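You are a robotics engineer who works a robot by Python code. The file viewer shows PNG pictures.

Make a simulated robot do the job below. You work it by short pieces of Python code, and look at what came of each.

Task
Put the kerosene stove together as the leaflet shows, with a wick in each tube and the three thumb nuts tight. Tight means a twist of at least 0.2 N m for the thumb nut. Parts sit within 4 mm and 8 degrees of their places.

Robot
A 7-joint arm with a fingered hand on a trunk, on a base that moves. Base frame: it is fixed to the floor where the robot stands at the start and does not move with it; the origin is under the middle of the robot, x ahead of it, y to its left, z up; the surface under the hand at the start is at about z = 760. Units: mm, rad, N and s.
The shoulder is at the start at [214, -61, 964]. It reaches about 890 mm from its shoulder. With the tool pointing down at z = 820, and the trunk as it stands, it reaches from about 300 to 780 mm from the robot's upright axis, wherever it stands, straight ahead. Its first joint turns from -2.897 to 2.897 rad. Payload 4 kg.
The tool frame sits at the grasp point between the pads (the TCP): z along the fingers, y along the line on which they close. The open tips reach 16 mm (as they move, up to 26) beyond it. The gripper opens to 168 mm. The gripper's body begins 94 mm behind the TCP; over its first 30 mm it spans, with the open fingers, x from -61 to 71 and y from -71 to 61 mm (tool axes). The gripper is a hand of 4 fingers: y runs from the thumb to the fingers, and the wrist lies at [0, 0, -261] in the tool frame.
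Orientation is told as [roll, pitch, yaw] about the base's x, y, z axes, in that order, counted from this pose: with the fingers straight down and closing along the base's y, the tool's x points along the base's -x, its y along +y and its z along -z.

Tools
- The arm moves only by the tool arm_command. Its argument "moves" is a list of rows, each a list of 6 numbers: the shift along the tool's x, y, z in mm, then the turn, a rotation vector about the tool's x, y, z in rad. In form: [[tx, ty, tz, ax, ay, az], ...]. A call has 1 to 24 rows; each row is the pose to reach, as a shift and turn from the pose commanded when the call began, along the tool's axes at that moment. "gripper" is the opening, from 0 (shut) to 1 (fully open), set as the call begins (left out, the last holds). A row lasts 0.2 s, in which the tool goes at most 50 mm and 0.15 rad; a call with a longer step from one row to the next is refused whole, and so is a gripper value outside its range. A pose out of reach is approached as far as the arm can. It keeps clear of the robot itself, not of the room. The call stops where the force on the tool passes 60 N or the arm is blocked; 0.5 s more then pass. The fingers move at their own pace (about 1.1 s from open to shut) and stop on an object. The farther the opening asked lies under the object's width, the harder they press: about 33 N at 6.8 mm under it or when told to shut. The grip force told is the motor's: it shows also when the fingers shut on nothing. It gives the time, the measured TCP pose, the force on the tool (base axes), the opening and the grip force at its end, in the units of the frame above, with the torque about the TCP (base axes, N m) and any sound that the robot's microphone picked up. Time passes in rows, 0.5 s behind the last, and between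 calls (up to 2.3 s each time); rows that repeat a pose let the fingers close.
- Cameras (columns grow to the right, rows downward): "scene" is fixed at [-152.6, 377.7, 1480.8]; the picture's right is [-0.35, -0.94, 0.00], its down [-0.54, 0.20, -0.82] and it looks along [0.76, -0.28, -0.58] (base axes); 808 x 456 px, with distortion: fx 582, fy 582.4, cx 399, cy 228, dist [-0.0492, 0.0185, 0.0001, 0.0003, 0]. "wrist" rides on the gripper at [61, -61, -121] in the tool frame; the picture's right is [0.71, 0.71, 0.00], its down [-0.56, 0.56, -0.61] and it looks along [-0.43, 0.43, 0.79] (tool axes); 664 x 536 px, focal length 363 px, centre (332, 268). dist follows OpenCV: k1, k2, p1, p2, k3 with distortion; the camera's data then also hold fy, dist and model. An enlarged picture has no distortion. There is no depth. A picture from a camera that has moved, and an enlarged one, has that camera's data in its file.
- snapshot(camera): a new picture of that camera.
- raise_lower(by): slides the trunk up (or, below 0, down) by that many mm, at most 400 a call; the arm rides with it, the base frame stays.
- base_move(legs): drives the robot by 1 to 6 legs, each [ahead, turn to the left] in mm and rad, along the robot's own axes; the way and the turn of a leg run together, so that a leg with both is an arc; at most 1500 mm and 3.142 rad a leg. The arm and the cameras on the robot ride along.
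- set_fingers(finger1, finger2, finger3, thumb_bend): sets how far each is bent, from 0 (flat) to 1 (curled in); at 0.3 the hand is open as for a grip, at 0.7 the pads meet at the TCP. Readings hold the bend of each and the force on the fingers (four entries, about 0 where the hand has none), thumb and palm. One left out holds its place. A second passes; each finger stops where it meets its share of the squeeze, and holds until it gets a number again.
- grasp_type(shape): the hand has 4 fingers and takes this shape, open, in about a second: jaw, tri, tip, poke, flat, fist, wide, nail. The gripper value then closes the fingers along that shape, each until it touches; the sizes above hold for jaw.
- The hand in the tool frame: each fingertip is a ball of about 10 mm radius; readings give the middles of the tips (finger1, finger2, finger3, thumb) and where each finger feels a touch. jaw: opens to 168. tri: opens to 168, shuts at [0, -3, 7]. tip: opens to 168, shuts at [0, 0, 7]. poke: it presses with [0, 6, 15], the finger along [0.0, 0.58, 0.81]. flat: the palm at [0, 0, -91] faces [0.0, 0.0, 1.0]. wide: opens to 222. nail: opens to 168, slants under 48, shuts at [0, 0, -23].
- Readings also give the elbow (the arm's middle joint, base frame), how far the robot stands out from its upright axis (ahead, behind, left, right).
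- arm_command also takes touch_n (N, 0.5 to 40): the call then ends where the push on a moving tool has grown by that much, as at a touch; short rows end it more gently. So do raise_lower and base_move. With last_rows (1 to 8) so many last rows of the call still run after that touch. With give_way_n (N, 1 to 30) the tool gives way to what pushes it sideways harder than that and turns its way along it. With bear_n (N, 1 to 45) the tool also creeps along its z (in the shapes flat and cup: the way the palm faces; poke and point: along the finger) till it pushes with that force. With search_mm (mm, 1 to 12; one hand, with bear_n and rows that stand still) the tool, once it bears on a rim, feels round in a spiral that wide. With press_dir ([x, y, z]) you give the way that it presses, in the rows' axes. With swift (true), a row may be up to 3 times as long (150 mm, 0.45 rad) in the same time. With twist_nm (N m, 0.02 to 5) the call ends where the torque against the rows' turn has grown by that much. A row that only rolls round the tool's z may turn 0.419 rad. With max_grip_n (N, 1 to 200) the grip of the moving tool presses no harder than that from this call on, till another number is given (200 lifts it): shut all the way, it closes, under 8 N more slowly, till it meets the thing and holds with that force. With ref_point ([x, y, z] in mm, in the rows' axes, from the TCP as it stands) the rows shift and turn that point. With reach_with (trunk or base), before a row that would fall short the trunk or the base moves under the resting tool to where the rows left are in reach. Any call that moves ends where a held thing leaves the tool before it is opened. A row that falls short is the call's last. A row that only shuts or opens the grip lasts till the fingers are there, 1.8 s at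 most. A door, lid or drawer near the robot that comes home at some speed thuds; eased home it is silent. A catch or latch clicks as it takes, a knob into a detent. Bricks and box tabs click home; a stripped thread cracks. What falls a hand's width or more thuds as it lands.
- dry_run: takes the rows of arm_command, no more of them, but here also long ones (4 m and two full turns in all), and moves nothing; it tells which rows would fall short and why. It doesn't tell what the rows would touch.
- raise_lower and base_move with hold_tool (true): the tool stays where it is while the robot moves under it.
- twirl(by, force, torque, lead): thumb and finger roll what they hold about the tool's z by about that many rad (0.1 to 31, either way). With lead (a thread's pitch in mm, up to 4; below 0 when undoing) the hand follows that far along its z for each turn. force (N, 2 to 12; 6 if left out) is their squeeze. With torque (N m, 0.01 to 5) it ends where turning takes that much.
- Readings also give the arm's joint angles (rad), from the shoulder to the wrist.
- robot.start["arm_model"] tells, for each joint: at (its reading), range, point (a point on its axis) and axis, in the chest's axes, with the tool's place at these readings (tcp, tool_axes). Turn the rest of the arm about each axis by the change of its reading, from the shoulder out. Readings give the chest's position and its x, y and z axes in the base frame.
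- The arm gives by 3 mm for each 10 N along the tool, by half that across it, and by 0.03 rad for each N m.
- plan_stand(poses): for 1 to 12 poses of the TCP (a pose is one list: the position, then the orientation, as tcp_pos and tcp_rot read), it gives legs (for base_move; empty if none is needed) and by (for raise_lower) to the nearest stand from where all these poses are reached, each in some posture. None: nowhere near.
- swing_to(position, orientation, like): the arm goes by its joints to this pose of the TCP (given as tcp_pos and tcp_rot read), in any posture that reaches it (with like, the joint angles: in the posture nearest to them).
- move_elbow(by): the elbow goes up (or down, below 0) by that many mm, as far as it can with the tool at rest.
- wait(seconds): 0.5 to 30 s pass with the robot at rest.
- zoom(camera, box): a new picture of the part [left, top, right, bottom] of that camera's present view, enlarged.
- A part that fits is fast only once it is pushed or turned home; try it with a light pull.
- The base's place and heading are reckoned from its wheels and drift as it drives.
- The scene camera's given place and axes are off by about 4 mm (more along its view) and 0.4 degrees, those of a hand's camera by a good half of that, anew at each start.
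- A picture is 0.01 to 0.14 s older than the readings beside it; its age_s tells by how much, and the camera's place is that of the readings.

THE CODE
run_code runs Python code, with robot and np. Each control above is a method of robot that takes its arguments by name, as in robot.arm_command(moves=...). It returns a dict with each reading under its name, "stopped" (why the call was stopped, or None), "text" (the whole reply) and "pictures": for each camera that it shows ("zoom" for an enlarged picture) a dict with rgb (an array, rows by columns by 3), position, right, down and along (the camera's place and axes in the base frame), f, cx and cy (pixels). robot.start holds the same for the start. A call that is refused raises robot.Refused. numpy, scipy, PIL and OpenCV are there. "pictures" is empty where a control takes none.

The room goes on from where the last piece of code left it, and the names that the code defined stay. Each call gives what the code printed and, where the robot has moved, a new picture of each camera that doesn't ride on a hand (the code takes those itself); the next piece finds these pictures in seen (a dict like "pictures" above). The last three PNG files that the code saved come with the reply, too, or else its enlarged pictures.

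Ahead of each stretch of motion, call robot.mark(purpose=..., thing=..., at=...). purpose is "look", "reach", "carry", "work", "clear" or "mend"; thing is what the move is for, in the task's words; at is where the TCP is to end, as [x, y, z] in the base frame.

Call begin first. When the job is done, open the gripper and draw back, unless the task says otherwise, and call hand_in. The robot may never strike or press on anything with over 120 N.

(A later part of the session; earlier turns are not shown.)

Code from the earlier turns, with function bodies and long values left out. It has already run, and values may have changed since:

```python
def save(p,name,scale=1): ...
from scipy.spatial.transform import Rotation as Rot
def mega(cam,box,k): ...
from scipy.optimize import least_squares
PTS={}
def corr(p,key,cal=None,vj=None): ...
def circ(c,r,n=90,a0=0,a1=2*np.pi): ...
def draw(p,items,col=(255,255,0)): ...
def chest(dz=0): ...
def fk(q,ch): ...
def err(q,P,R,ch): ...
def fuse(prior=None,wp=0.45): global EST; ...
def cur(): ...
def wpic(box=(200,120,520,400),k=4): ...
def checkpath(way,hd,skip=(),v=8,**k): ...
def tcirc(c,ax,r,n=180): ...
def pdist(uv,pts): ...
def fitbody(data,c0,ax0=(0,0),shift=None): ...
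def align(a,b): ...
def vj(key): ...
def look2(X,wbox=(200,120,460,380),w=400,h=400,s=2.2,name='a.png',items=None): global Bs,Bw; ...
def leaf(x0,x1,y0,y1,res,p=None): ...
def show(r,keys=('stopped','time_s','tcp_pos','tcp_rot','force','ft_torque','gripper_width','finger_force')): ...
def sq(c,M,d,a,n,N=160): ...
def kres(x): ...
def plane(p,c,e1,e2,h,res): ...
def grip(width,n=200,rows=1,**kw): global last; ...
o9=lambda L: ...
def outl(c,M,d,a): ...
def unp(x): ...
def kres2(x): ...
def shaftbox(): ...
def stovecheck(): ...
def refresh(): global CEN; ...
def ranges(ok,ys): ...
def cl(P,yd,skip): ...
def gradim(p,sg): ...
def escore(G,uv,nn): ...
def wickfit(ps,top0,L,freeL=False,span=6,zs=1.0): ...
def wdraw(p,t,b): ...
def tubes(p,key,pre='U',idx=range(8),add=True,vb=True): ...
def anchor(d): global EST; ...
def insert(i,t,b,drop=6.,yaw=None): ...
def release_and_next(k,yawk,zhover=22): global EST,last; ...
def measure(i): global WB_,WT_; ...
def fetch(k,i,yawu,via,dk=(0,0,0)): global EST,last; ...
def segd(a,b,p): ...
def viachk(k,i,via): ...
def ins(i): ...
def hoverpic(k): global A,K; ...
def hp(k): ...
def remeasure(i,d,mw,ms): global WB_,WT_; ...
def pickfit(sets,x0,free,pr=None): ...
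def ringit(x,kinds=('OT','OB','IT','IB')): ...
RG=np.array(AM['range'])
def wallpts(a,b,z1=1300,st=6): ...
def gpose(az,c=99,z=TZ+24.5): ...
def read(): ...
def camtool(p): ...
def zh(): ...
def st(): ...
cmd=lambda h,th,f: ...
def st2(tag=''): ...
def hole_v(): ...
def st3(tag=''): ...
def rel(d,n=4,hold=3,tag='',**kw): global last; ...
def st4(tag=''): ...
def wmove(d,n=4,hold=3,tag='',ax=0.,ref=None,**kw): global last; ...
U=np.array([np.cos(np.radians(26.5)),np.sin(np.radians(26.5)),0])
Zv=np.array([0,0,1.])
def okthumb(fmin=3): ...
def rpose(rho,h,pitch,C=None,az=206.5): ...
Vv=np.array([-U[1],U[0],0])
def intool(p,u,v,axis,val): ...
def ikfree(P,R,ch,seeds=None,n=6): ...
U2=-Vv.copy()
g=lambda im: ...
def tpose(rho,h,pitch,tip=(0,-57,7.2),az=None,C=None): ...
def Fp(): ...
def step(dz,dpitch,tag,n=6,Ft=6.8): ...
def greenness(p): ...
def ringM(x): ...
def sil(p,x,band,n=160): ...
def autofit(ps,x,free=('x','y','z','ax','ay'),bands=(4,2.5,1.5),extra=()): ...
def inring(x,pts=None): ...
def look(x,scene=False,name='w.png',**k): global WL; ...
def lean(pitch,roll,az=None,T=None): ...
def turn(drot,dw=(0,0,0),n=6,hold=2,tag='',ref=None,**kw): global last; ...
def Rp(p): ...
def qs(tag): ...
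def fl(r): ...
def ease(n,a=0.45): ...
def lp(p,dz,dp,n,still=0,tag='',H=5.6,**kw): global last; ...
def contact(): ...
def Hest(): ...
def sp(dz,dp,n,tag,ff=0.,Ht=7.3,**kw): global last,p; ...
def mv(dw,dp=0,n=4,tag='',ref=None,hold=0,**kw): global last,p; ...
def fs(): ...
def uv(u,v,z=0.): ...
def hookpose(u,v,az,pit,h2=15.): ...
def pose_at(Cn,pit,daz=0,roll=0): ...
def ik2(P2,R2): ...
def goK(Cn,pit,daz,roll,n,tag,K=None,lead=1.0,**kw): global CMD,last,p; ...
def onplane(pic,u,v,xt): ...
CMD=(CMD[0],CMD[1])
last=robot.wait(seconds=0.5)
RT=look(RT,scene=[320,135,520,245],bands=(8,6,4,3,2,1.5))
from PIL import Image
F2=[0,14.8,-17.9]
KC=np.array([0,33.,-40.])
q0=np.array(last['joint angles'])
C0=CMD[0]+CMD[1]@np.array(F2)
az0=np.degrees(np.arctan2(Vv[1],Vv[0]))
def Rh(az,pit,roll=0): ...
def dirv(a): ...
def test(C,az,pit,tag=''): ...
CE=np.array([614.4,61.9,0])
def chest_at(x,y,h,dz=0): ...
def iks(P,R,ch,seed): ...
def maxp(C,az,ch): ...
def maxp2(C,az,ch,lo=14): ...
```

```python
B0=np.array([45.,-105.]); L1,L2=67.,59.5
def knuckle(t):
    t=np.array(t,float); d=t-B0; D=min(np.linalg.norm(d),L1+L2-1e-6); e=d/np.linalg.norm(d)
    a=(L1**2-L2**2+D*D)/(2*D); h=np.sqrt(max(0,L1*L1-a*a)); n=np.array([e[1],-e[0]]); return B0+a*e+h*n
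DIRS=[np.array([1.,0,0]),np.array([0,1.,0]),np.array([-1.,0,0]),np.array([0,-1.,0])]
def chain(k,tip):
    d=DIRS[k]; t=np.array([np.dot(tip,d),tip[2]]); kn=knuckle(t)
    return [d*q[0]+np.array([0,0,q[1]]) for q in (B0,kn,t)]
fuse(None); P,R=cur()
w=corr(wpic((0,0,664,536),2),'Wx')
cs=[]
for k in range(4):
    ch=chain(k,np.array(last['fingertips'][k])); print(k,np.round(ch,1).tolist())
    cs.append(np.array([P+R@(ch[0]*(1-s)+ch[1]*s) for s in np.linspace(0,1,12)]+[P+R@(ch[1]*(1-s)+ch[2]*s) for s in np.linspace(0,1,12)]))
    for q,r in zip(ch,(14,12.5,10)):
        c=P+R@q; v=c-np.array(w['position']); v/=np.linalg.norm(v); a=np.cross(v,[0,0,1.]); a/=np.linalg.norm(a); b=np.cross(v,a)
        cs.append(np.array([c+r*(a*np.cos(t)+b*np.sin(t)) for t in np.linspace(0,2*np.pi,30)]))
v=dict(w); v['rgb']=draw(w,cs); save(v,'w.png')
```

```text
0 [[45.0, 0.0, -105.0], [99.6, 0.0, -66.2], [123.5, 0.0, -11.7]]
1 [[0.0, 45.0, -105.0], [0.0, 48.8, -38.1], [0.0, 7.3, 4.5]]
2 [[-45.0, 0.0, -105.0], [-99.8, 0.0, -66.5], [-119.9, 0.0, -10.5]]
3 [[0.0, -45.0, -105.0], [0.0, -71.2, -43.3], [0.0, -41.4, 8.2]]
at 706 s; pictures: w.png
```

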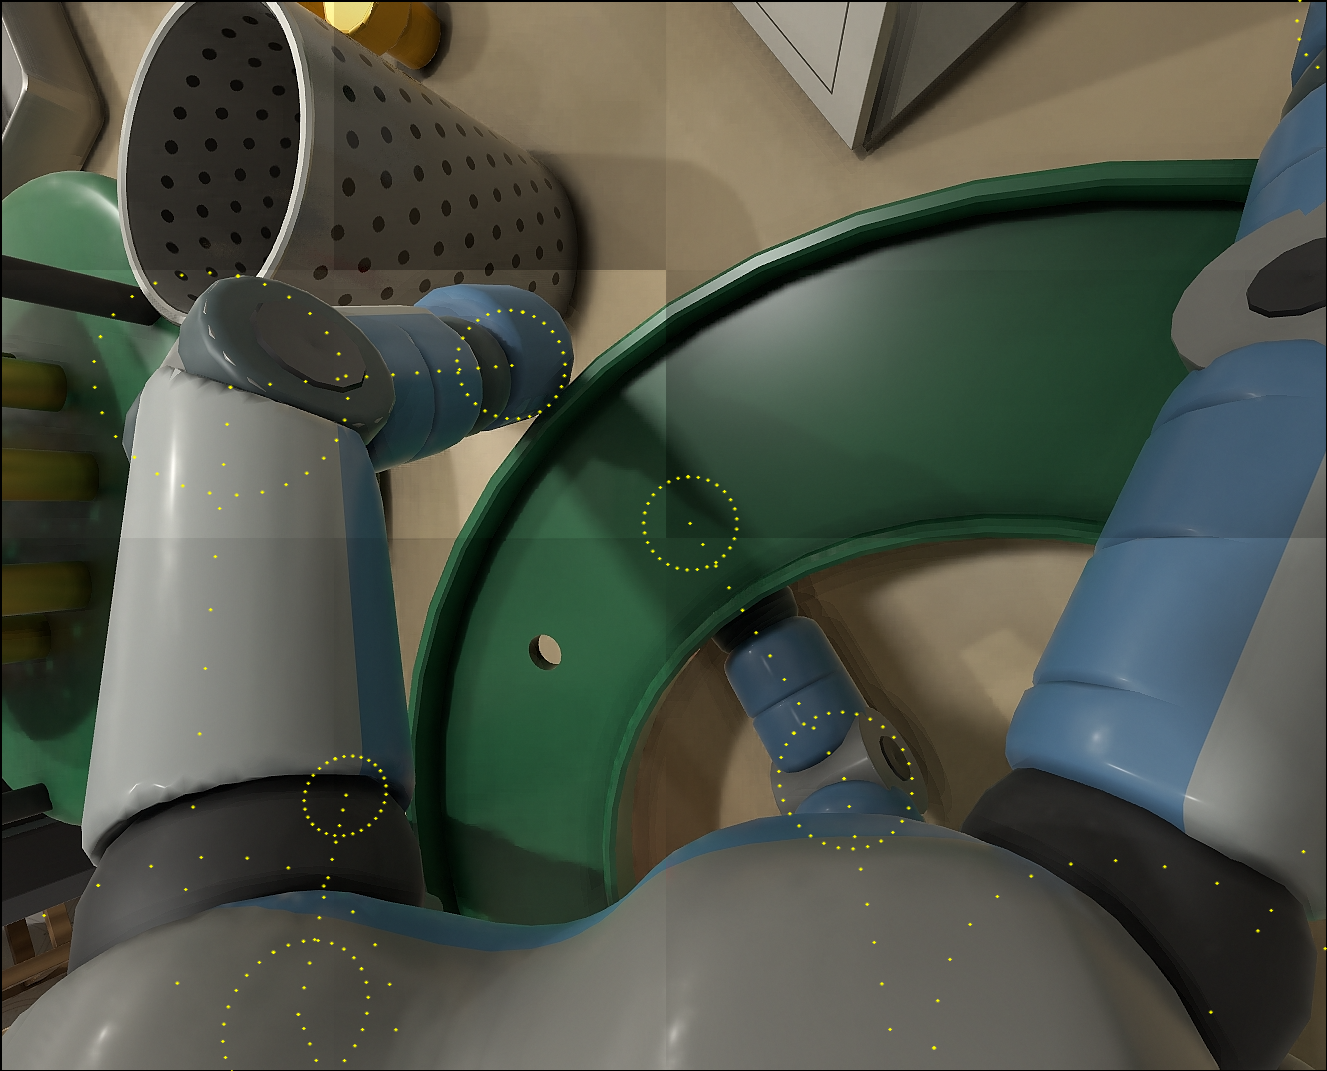

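```python
def segd(Q,a,b):
    t=np.clip((Q-a)@(b-a)/((b-a)@(b-a)),0,1); return np.linalg.norm(Q-a-t[:,None]*(b-a),axis=1)
th=np.linspace(0,2*np.pi,360)
def ringpts(K,dl):
    d=np.radians(dl); e=np.array([0,-np.cos(d),np.sin(d)]); n=np.array([0,-np.sin(d),-np.cos(d)]); C=np.array(K)-73.1*e; x=np.array([1.,0,0])
    return np.vstack([C+r*(np.outer(np.cos(th),e)+np.outer(np.sin(th),x))+h*n for r,h in ((124.7,0),(124.7,6),(124.7,11.5),(100,0),(112,0),(86,0))])
for K in ([0,25,-29],[0,34,-39]):
  print(K)
  for dl in (35,20,10,0,-10,-20,-30,-40,-50,-60):
    Q=ringpts(K,dl); o=[]
    for tip in ([123.5,0,-11.7],[131,0,-19]):
        kn=(np.array([45,0,-105.])*0.45+np.array(tip)*0.55)+np.array([5,0,-4.])
        o.append(min((segd(Q,np.array([45,0,-105.]),kn)-12.5).min(),(segd(Q,kn,np.array(tip,float))-10.5).min()))
    ch=chain(3,np.array([0,-41.4,8.2])); o.append(min((segd(Q,ch[0],ch[1])-12.5).min(),(segd(Q,ch[1],ch[2])-10.5).min()))
    o.append(Q[np.hypot(Q[:,0],Q[:,1])<55][:,2].min()+91)
    print('  ',dl,np.round(o,1))
```

```text
[0, 25, -29]
   35 [ 6.2 11.  13.2 61.4]
   20 [ 6.2 11.4 14.8 61.6]
   10 [ 6.2 11.6 17.1 57.8]
   0 [ 6.3 11.7 20.9 50.5]
   -10 [ 6.2 11.3 26.1 41.7]
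   -20 [ 5.6 10.6 29.5 33.5]
   -30 [ 5.7 10.2 30.4 26.2]
   -40 [ 6.5 10.3 32.3 20. ]
   -50 [ 7.7 11.4 35.7 15.1]
   -60 [ 8.  12.1 40.4 11.6]
[0, 34, -39]
   35 [ 9.9 14.  26.  52.8]
   20 [ 8.3 12.5 27.6 52.4]
   10 [ 6.8 11.2 29.9 47.6]
   0 [ 5.9 10.1 33.7 40.5]
   -10 [ 5.2  9.1 33.1 31.7]
   -20 [ 4.8  8.3 33.9 23.5]
   -30 [ 5.3  8.1 34.8 16.2]
   -40 [ 6.5  9.  36.7 10. ]
   -50 [ 7.   9.8 40.   5.1]
   -60 [ 8.8 10.8 44.8  1.6]
at 706 s; pictures: none, as the robot has not moved
```

```python
F2=list(KC)
Cc=CMD[0]+CMD[1]@KC; Cn=Cc+U*8+Zv*85
Pn,Rn=pose_at(Cn,49.5); print(ik2(Pn,Rn))
robot.mark(purpose='carry',thing='top ring',at=fl(Pn))
goK(Cn,49.5,0,0,16,'lift')
fuse(None)
s=robot.snapshot(camera='wrist'); Image.fromarray(s['pictures']['wrist']['rgb']).save('w.png')
save(mega('scene',[320,80,520,245],4),'z.png')
```

```text
(np.float64(3.3151767570372273), array([ 0.36, -0.03,  1.09,  1.2 , -1.47,  0.95,  2.09]))
lift 710.4 None Fp -0.4 Fz -1.6 ff [0.0, 1.8, 0.0, 0.1, 0.0, 0.0] bend [0.06, 0.72, 0.08, 0.56] 
    f2 [0.0, 7.2, 3.6] th [-0.3, -39.7, 7.5] touch [None, [-0.1, 14.9, -18.8], None, None] tcp [855.0, 28.3, 884.0] [-0.858, 0.007, -2.679]
    sides [123.5, 0.0, -11.7] [-119.9, -0.7, -10.5] motor 1.0
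at 710 s; pictures: scene, w.png, z.png
```

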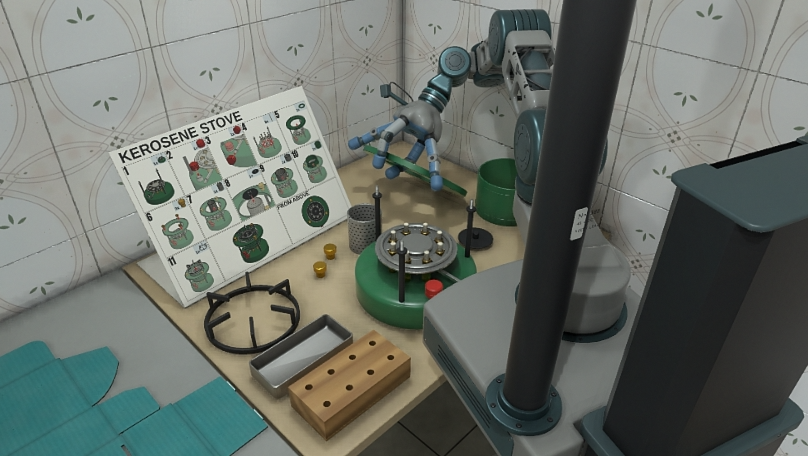

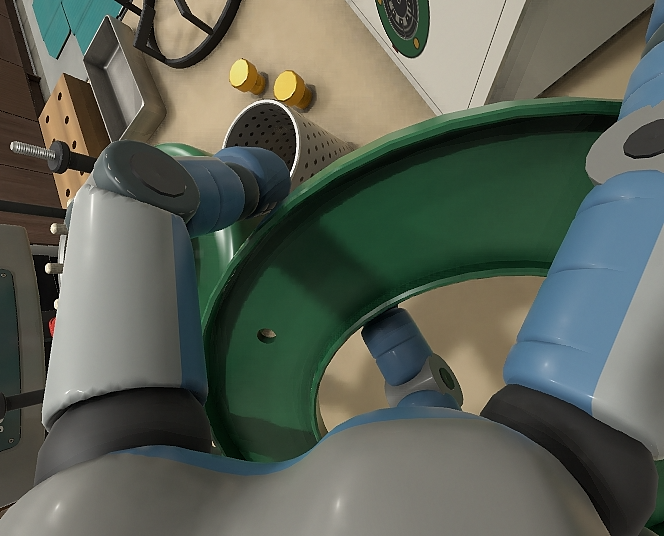

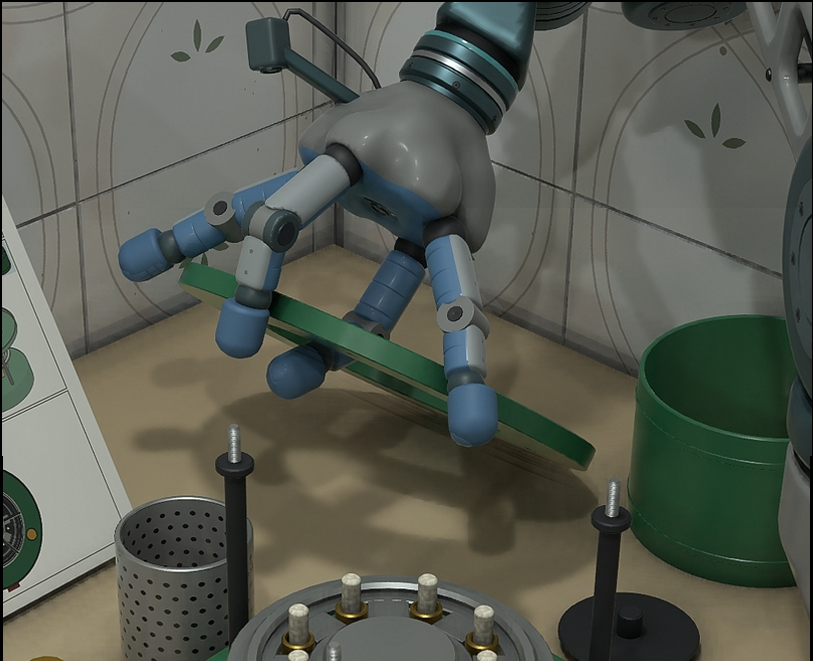

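```python
robot.mark(purpose='carry',thing='top ring',at=fl(CMD[0]))
last=robot.set_fingers(finger2=0.785); qs('curl'); fs()
fuse(None)
s=robot.snapshot(camera='wrist'); Image.fromarray(s['pictures']['wrist']['rgb']).save('w.png')
save(mega('scene',[320,80,520,245],4),'z.png')
```

```text
curl 711.6 None Fp -0.2 Fz -0.6 ff [4.9, 7.5, 3.6, 0.0, 0.0, 0.0] bend [0.09, 0.74, 0.09, 0.56] 
    f2 [-0.4, 1.0, 0.4] th [-0.3, -39.7, 7.5] touch [[99.5, 5.6, -28.6], [0.7, 12.2, -22.2], [-92.6, 6.0, -36.4], None] tcp [855.0, 28.6, 884.0] [-0.858, 0.009, -2.679]
    sides [120.5, -0.2, -10.5] [-119.9, -0.7, -10.5] motor 7.6
at 712 s; pictures: scene, w.png, z.png
```

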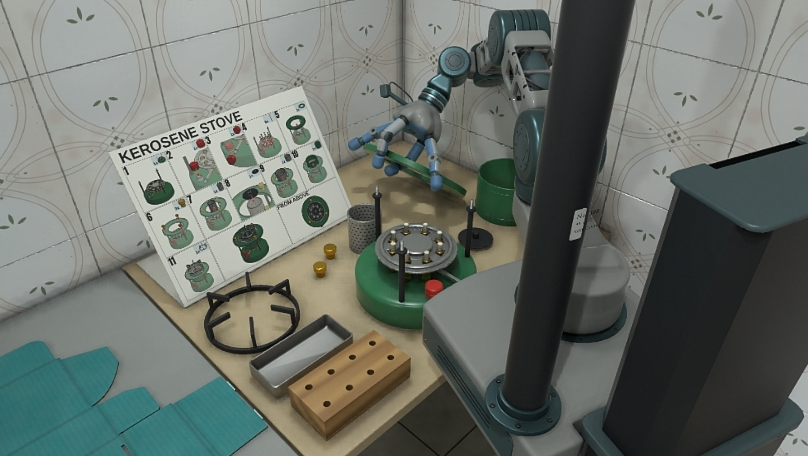

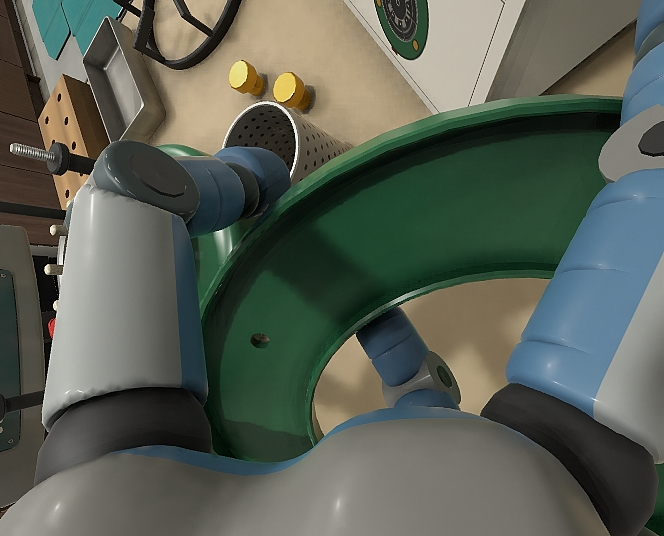

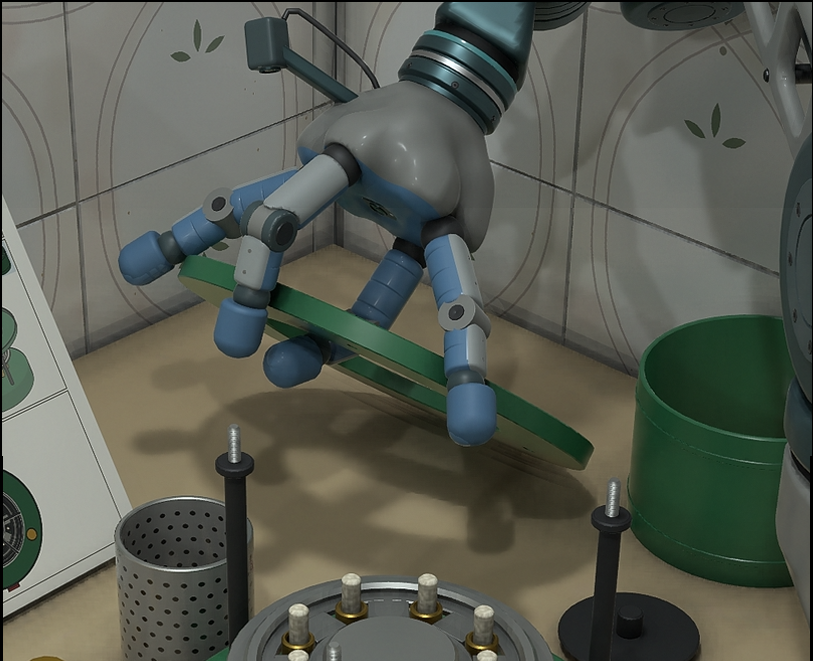

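```python
def seed(dl,K=None,hole=27.5):
    P,R=cur(); K=np.array(last['touch'][1] if K is None else K,float); K[0]=0
    d=np.radians(dl); e=R@np.array([0,-np.cos(d),np.sin(d)]); n=R@np.array([0,-np.sin(d),-np.cos(d)]); C=P+R@K-73.1*e
    ax=np.cross(Zv,n); ax=ax/np.linalg.norm(ax)*np.arccos(n[2]); M=Rot.from_rotvec(ax).as_matrix(); el=M.T@e
    x=dict(RT); x.update(x=C[0],y=C[1],z=C[2],ax=ax[0],ay=ax[1],yaw=np.arctan2(el[1],el[0])+np.radians(hole)); return x
RT=look(seed(9),scene=[320,100,520,245],bands=(7,5,3,2,1.5))
print(RT); print(last['trunk travel left (down, up)'])
```

```text
[39, 68] {'x': (896.918, 0.114), 'y': (-42.072, 0.076), 'z': (842.249, 0.094), 'ax': (0.623, 0.001), 'ay': (0.339, 0.001)} rms 0.64
tips (rho,h) [(144.8, -6.9), (88.6, -21.5), (153.5, -14.2), (129.9, -22.5)] delta 8.6 roll 1.8 tilt 40.6 lowest -6.9
{'x': np.float64(896.9184520808731), 'y': np.float64(-42.072397283945776), 'z': np.float64(842.2485065700587), 'Ro': 124.7, 'Ri': 73.1, 'ho': 11.5, 'hi': 8.7, 'w': np.float64(2.1363322959894058), 't': 3.0, 'Rh': 100.0, 'yaw': np.float64(2.514304691976891), 'ax': np.float64(0.6226597771911667), 'ay': np.float64(0.33887318435022484)}
[-567.0, 23.0]
at 712 s; pictures: w.png, z.png
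```

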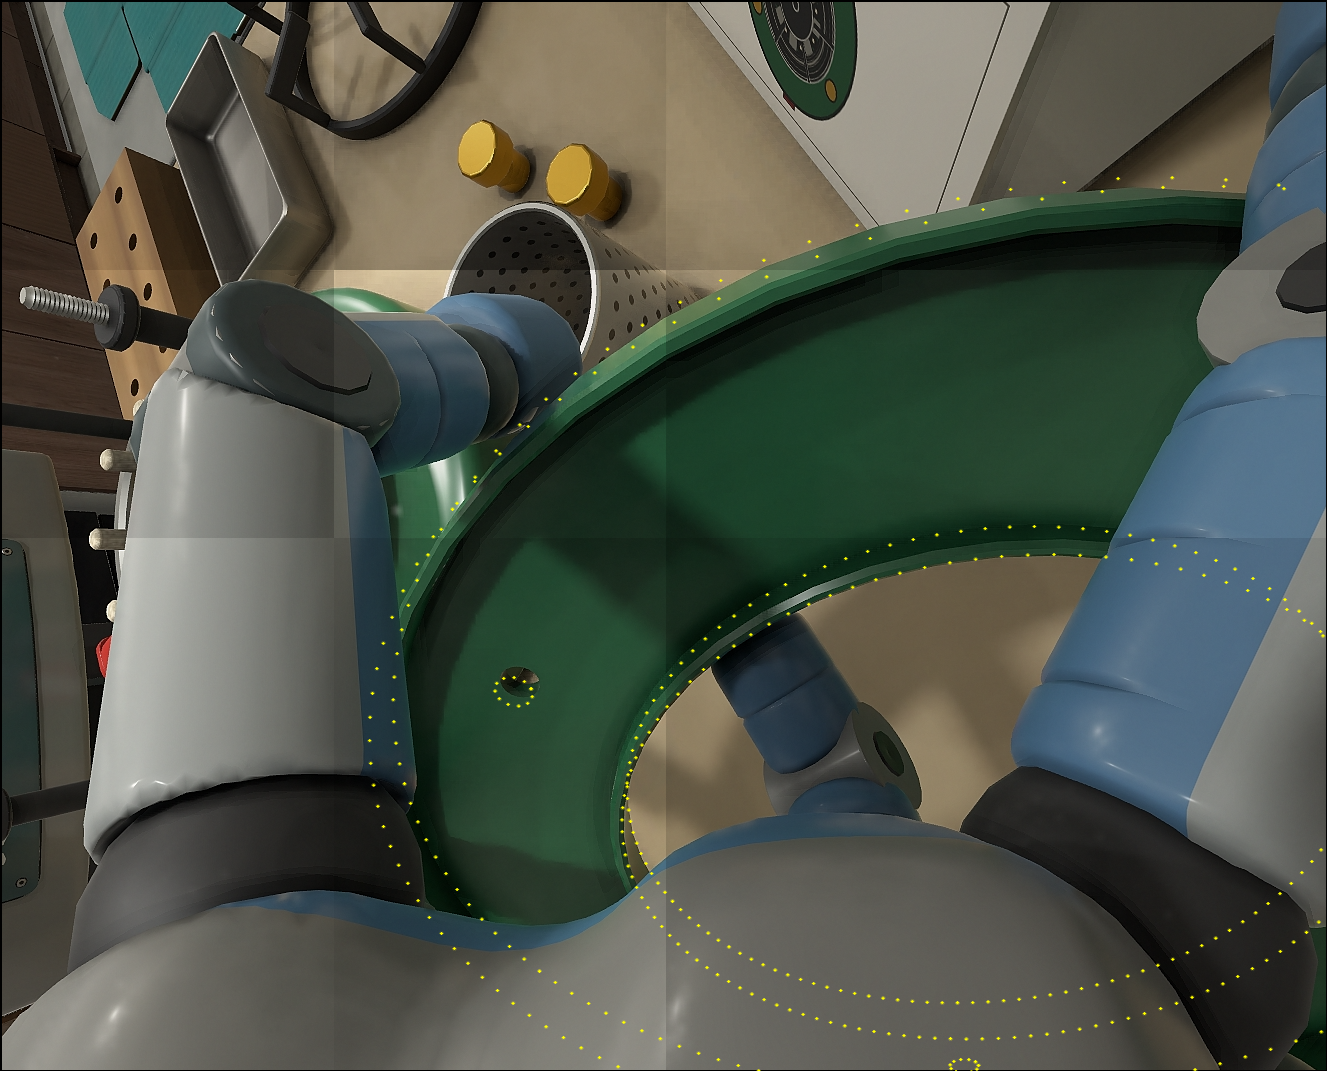

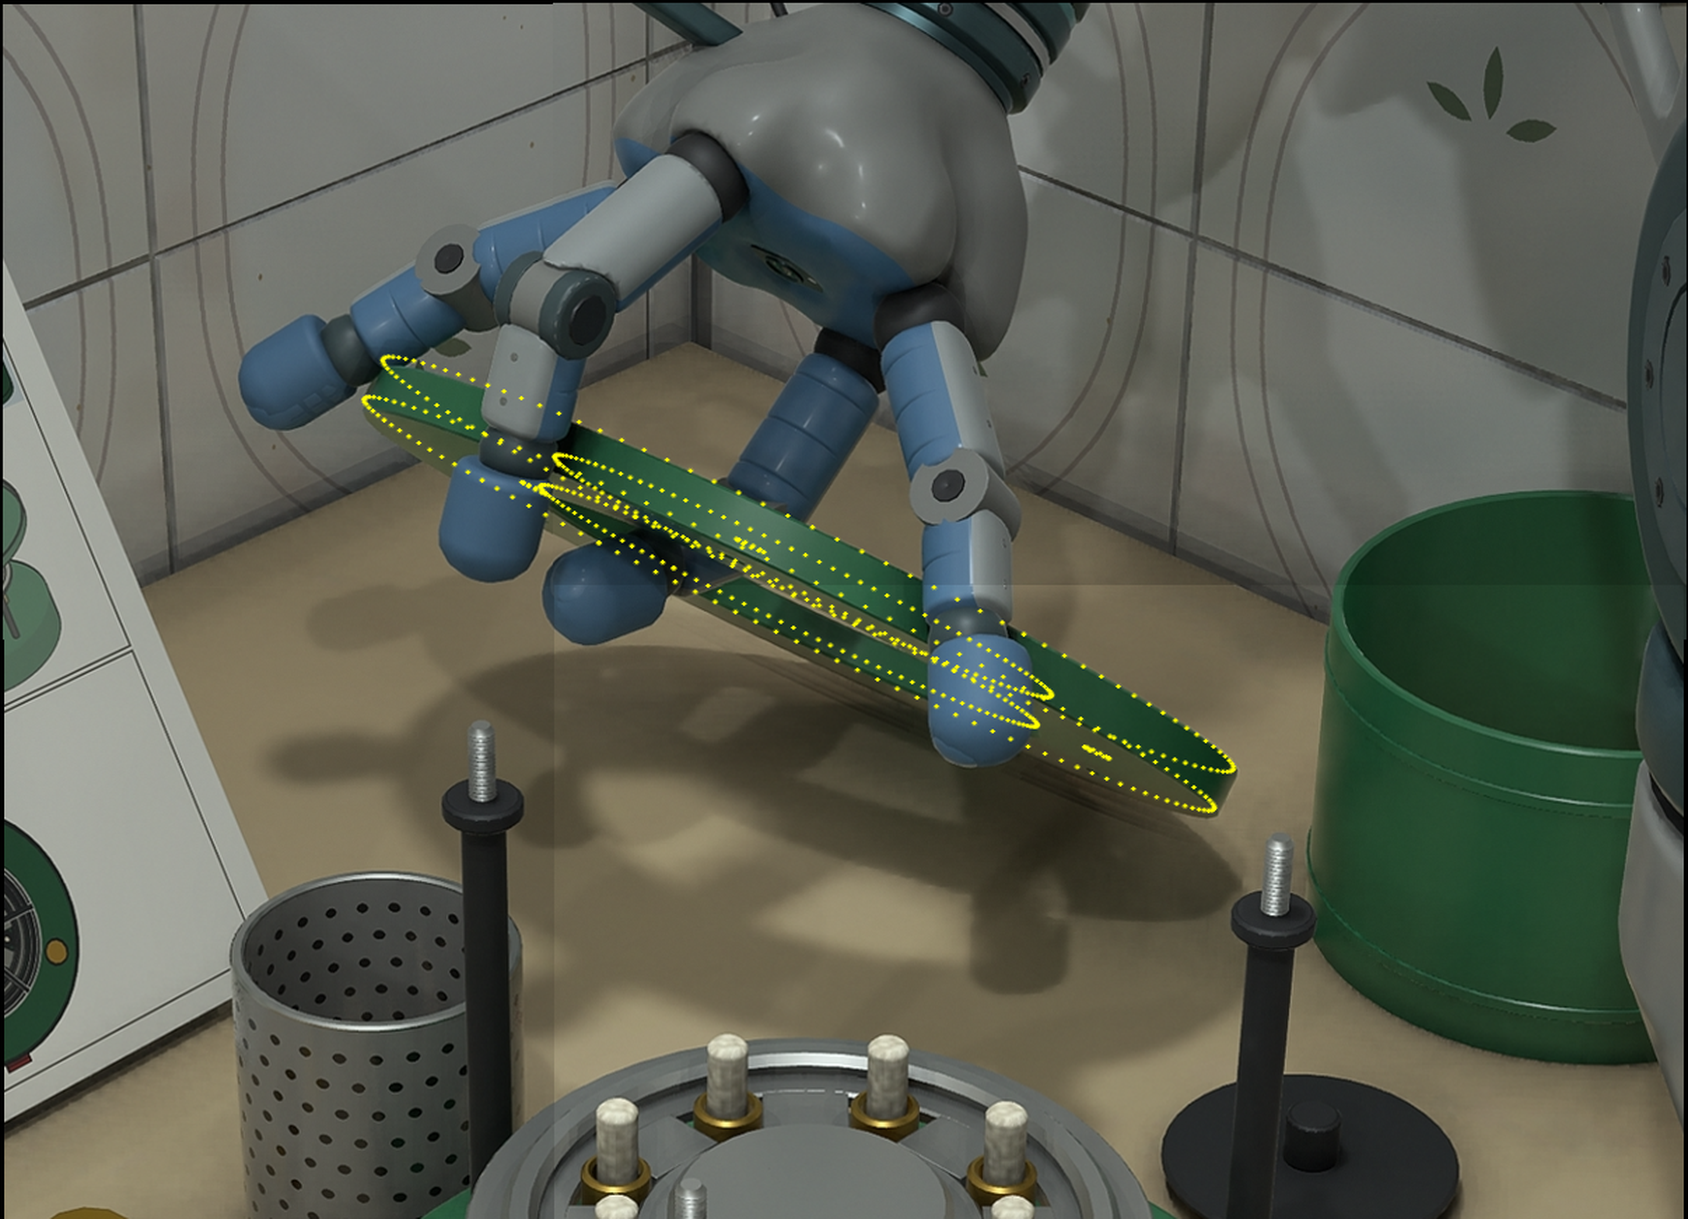

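```python
F2=[0,12.2,-22.2]
Kw=CMD[0]+CMD[1]@np.array(F2); print(Kw,Kw@U,Kw@Vv)
Cn=Kw-U*35-Vv*15; Cn[2]=978
Pn,Rn=pose_at(Cn,47); print(ikfree(Pn,Rn,chest(23)))
robot.mark(purpose='carry',thing='top ring',at=fl(Pn))
z0=last['chest position'][2]
last=robot.raise_lower(by=22); qs('trunk'); dzt=last['chest position'][2]-z0; print(dzt); CMD=(CMD[0]+Zv*dzt,CMD[1])
if not last['stopped'] and last['finger forces'][1]>1:
    goK(Cn,47,0,0,18,'lift')
fuse(None)
s=robot.snapshot(camera='wrist'); Image.fromarray(s['pictures']['wrist']['rgb']).save('w.png')
save(mega('scene',[320,40,520,245],4),'z.png')
```

```text
[867.44   5.54 890.81] 778.7719796667083 -382.08575051233896
(np.float64(5.725551713463017), array([ 0.45, -0.08,  0.83,  1.42, -1.47,  1.  ,  2.09]))
trunk 712.5 None Fp 0.0 Fz -1.5 ff [2.8, 6.7, 3.4, 0.0, 0.0, 0.1] bend [0.04, 0.75, 0.09, 0.56] 
    f2 [-0.4, 1.0, 0.4] th [-0.3, -39.7, 7.5] touch [[99.3, 6.0, -29.3], [0.2, 11.4, -22.4], [-88.9, 5.1, -39.0], None] tcp [854.7, 28.6, 906.7] [-0.859, 0.007, -2.689]
16.59999999999991
lift 714.5 None Fp -0.2 Fz -2.2 ff [1.7, 5.3, 2.1, 0.0, 0.1, 0.1] bend [0.05, 0.75, 0.11, 0.56] 
    f2 [0.1, 0.3, -0.4] th [-0.3, -39.7, 7.5] touch [[96.8, 3.3, -29.3], [-0.1, 12.4, -23.1], [-80.6, 5.9, -48.0], None] tcp [841.6, 14.1, 940.7] [-0.84, 0.009, -2.688]
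    sides [124.6, 0.1, -11.6] [-118.1, -0.8, -7.8] motor 4.5
at 715 s; pictures: scene, w.png, z.png
```

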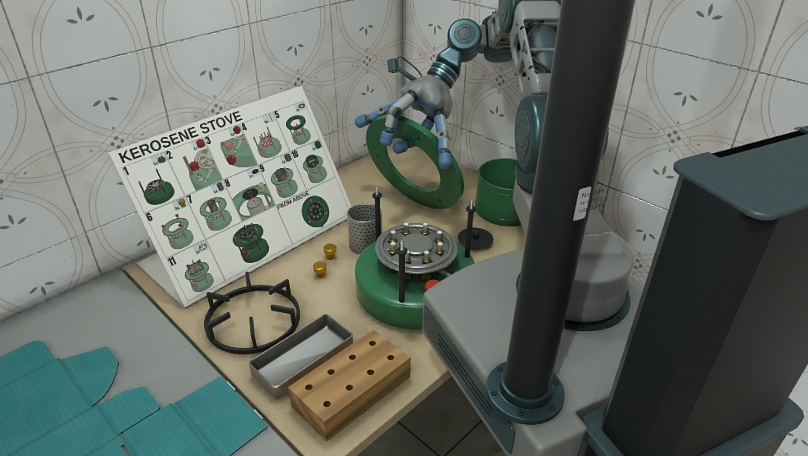

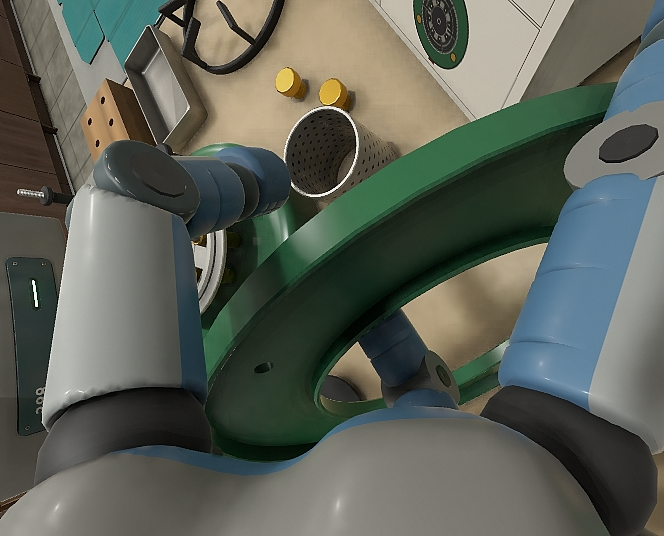

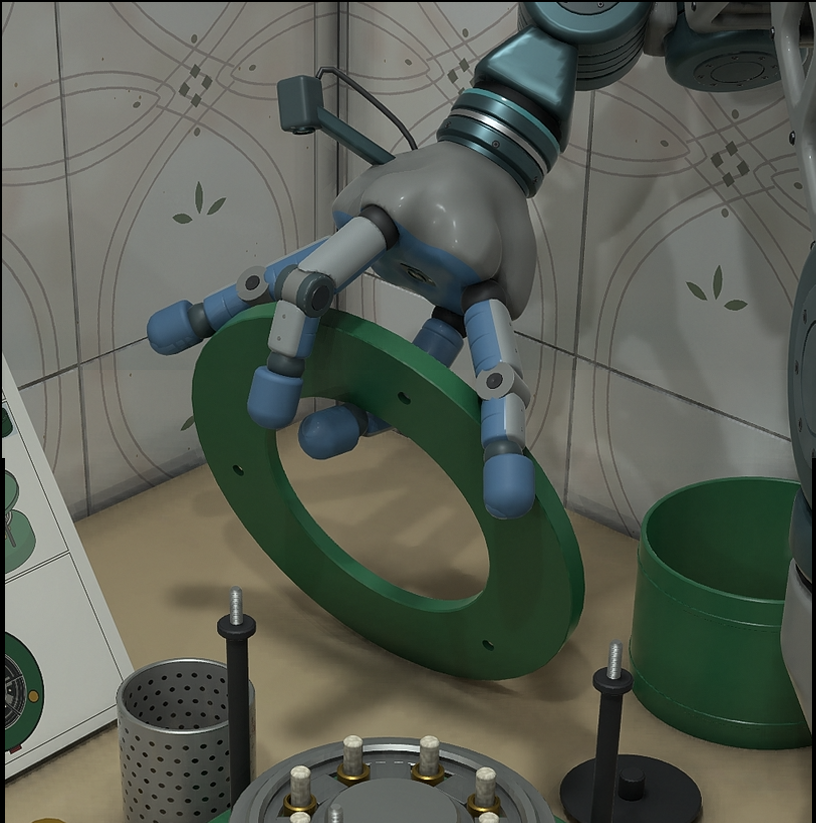

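```python
print(last['text'])
RT=look(seed(-22),scene=[320,100,520,245],bands=(9,6,4,2.5,1.5))
print(robot.dry_run(moves=[[0,0,0,0,0,0]])['text'][:400])
```

```text
time_s: 714.5
tcp_pos: [841.6, 14.1, 940.7]
tcp_rot: [-0.84, 0.009, -2.688]
force: [-0.5, -0.5, -2.2]
ft_torque: [0.09, 0.03, 0.0]
gripper_width: 115.9
finger_force: 4.5
shape: fingers
bend: [0.05, 0.75, 0.11, 0.56]
finger forces: [1.7, 5.3, 2.1, 0.0, 0.1, 0.1]
fingertips: [[124.6, 0.1, -11.6], [0.1, 0.3, -0.4], [-118.1, -0.8, -7.8], [-0.3, -39.7, 7.5]]
touch: [[96.8, 3.3, -29.3], [-0.1, 12.4, -23.1], [-80.6, 5.9, -48.0], -]
joint angles: [0.386, -0.026, 0.935, 1.351, -1.452, 0.974, 2.061]
elbow: [721.4, -179.1, 1231.4]
out of reach, approached as far as the arm can: row 10 (row 10: joint 5 at its end (1 is at the shoulder); short by 5.0 mm and 0.0 rad)
joints allow a turn about the tool's z of: [0.873, -5.061]
the forearm leant on something, up to 5 N
trunk travel left (down, up): [-589.0, 1.0]
robot x, y, heading: [277.8, -73.4, 0.079]
stands out: [700.0, 260.0, 267.0, 267.0]
chest position: [279.5, -71.8, 1106.0]
chest axes: [[0.9967, 0.0813, -0.0003], [-0.0813, 0.9967, -0.0001], [0.0003, 0.0001, 1.0]]
stops so far: 3, the hardest at 104 N
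[78, 221] {'x': (865.933, 0.065), 'y': (-25.865, 0.033), 'z': (876.93, 0.058), 'ax': (1.065, 0.001), 'ay': (0.663, 0.001)} rms 0.22
tips (rho,h) [(145.5, -2.2), (76.2, -24.9), (144.4, -30.5), (109.6, -48.1)] delta -23.6 roll 5.8 tilt 71.9 lowest -40.2
every row is in reach
fingertips at the last pose, as now bent (base frame): [[956.0, 61.0, 950.0], [841.0, 14.0, 942.0], [737.0, -43.0, 945.0], [827.0, 42.0, 966.0]]
at 715 s; pictures: scene, w.png, z.png
```

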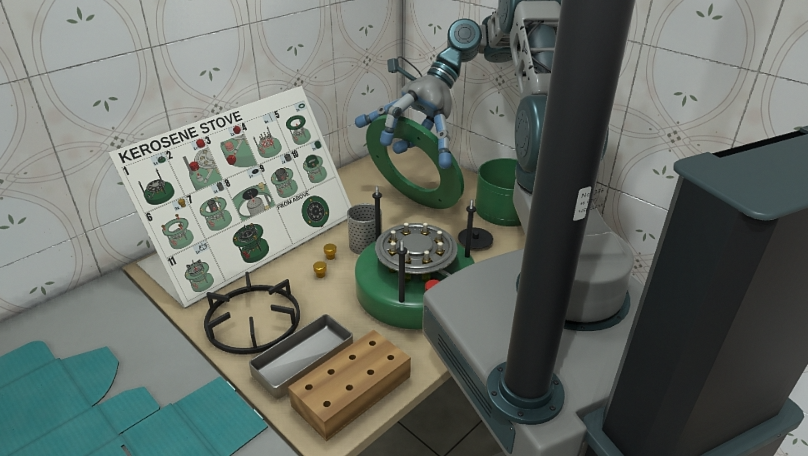

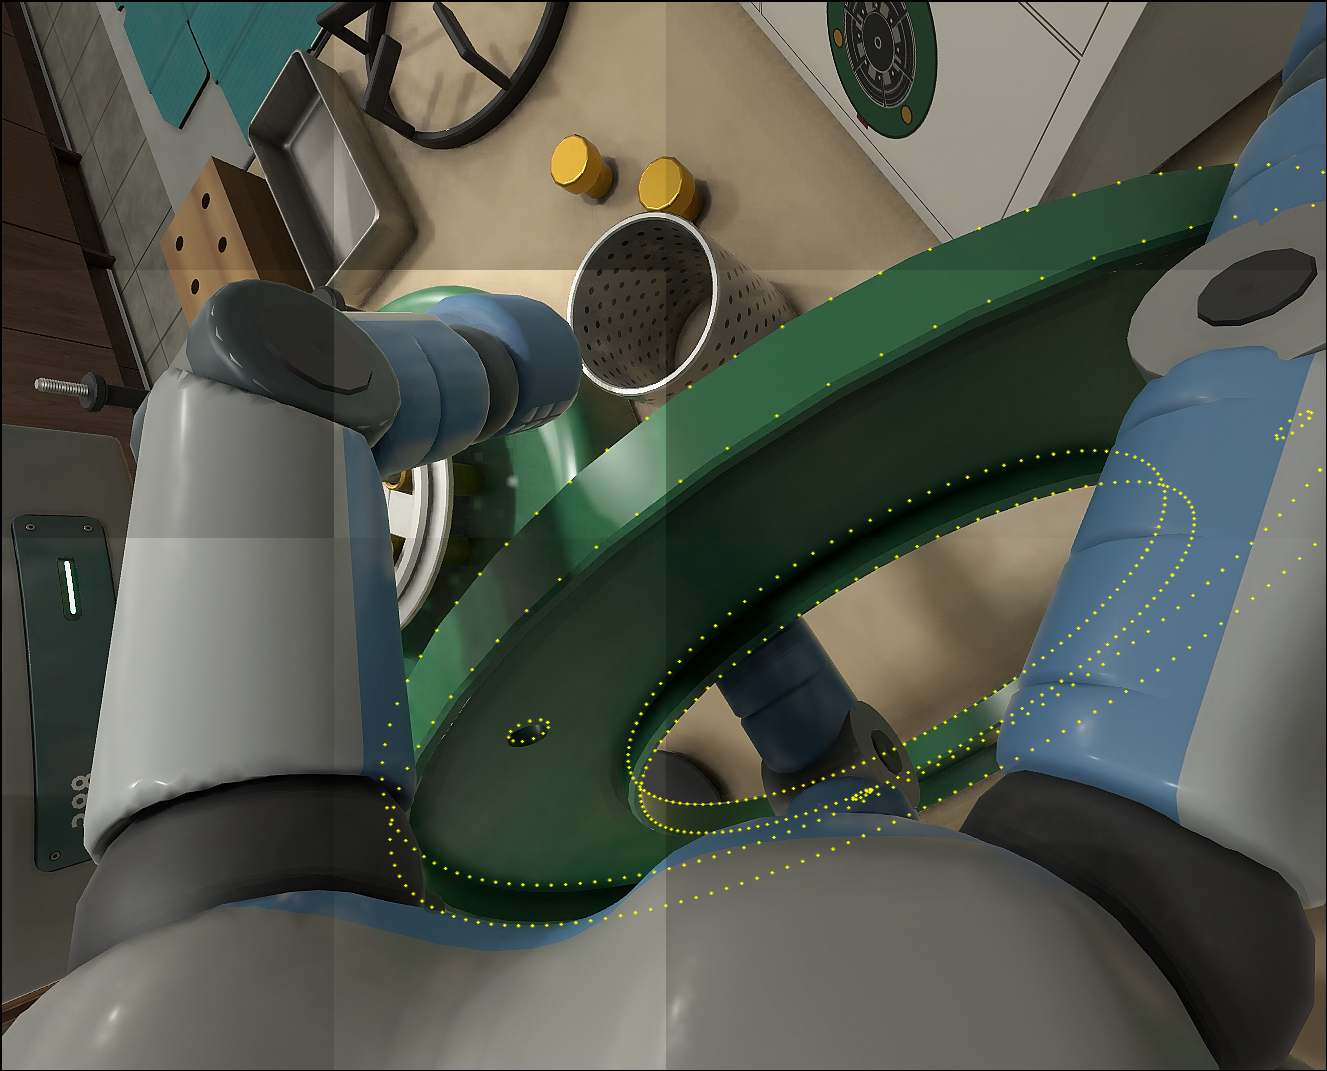

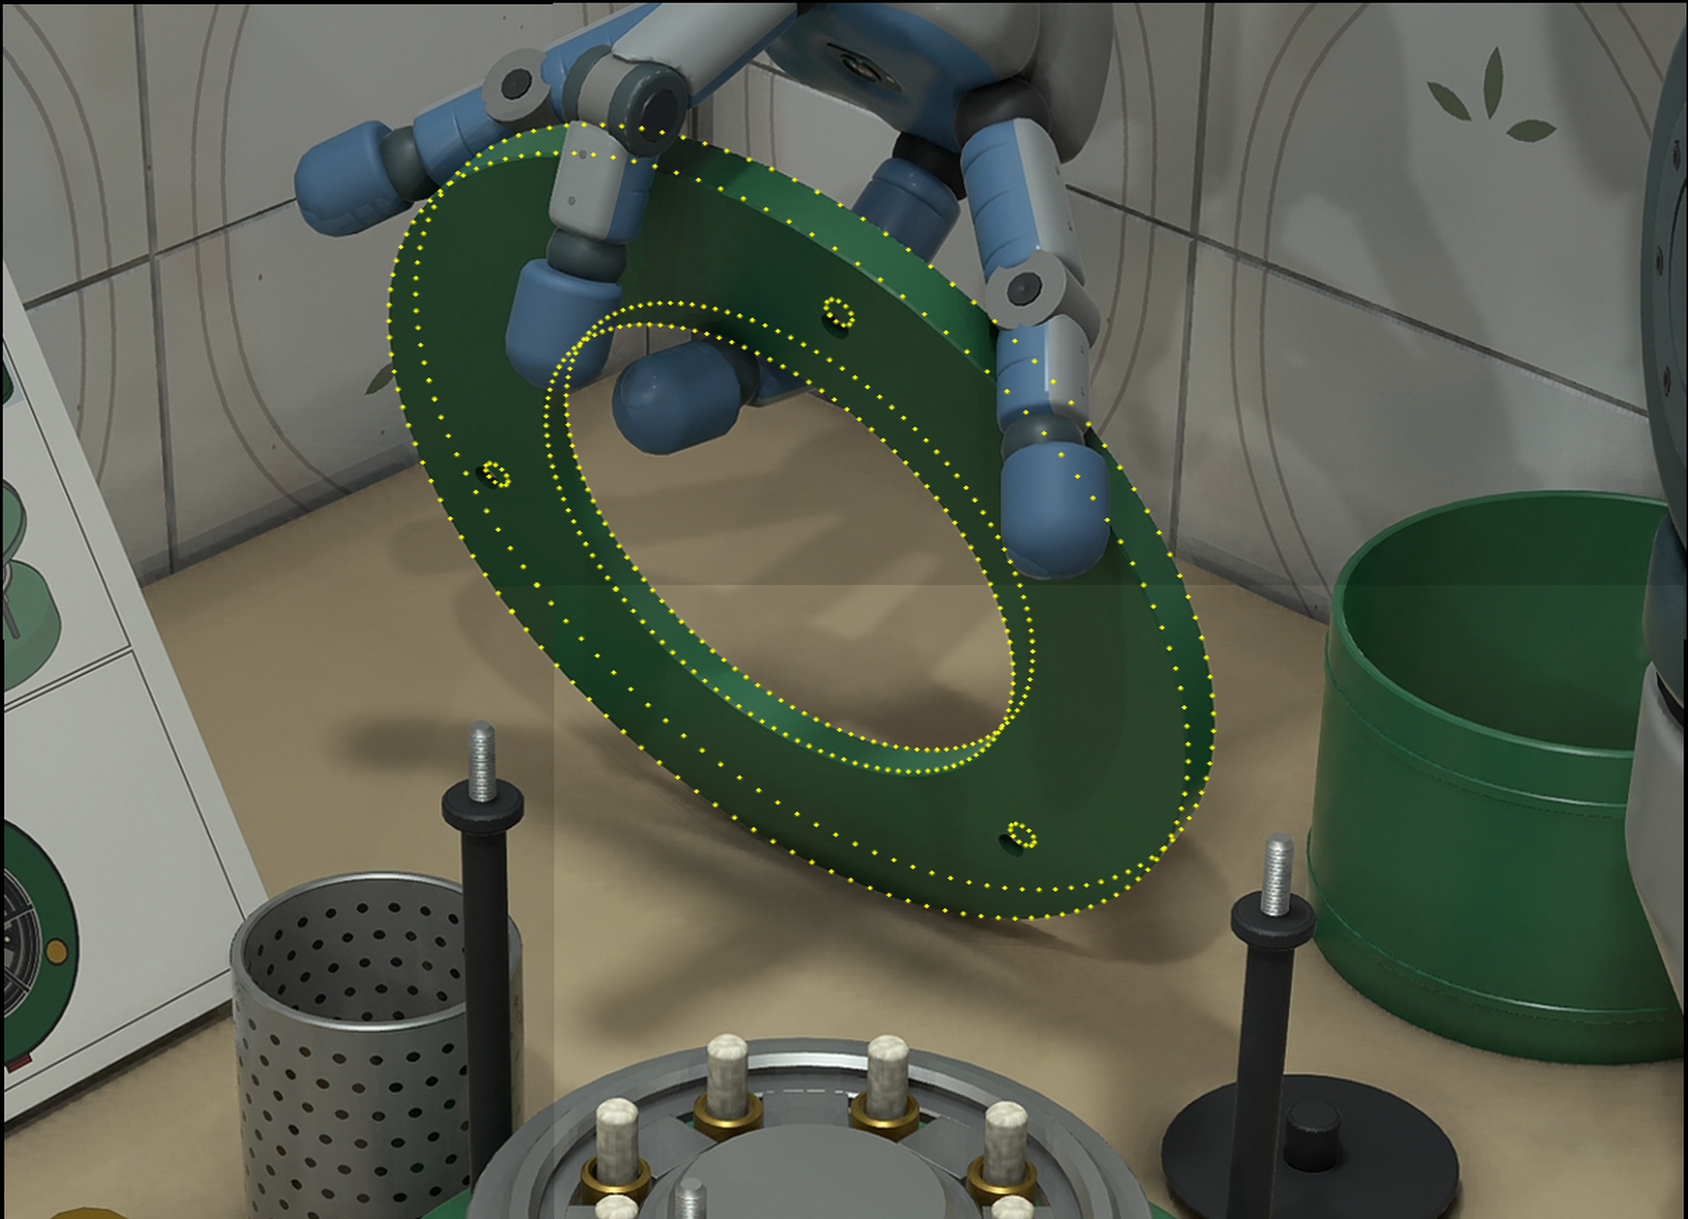

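```python
q=np.array(last['joint angles']); P_,R_,J_,pt=fk(q,chest()); print(P_, [(round(a@U),round(a@Vv),round(a[2])) for a in pt])
sc=corr(mega('scene',[360,175,490,265],6),'S')
v=dict(sc); v['rgb']=draw(sc,[circ(PTS[k],3,16) for k in ('Q0','Q1','Q2')]+[circ(PTS[k]-[0,0,18.5],9,30) for k in ('Q0','Q1','Q2')]); print(v['rgb'].shape); save(v,'z.png',1.5)
```

```text
[840.74  13.77 941.14] [(274, -211, 946), (393, -327, 1026), (393, -327, 1106), (565, -483, 1233), (700, -607, 1121), (755, -557, 1115), (756, -505, 1069)]
(538, 808, 3)
at 715 s; pictures: z.png
```

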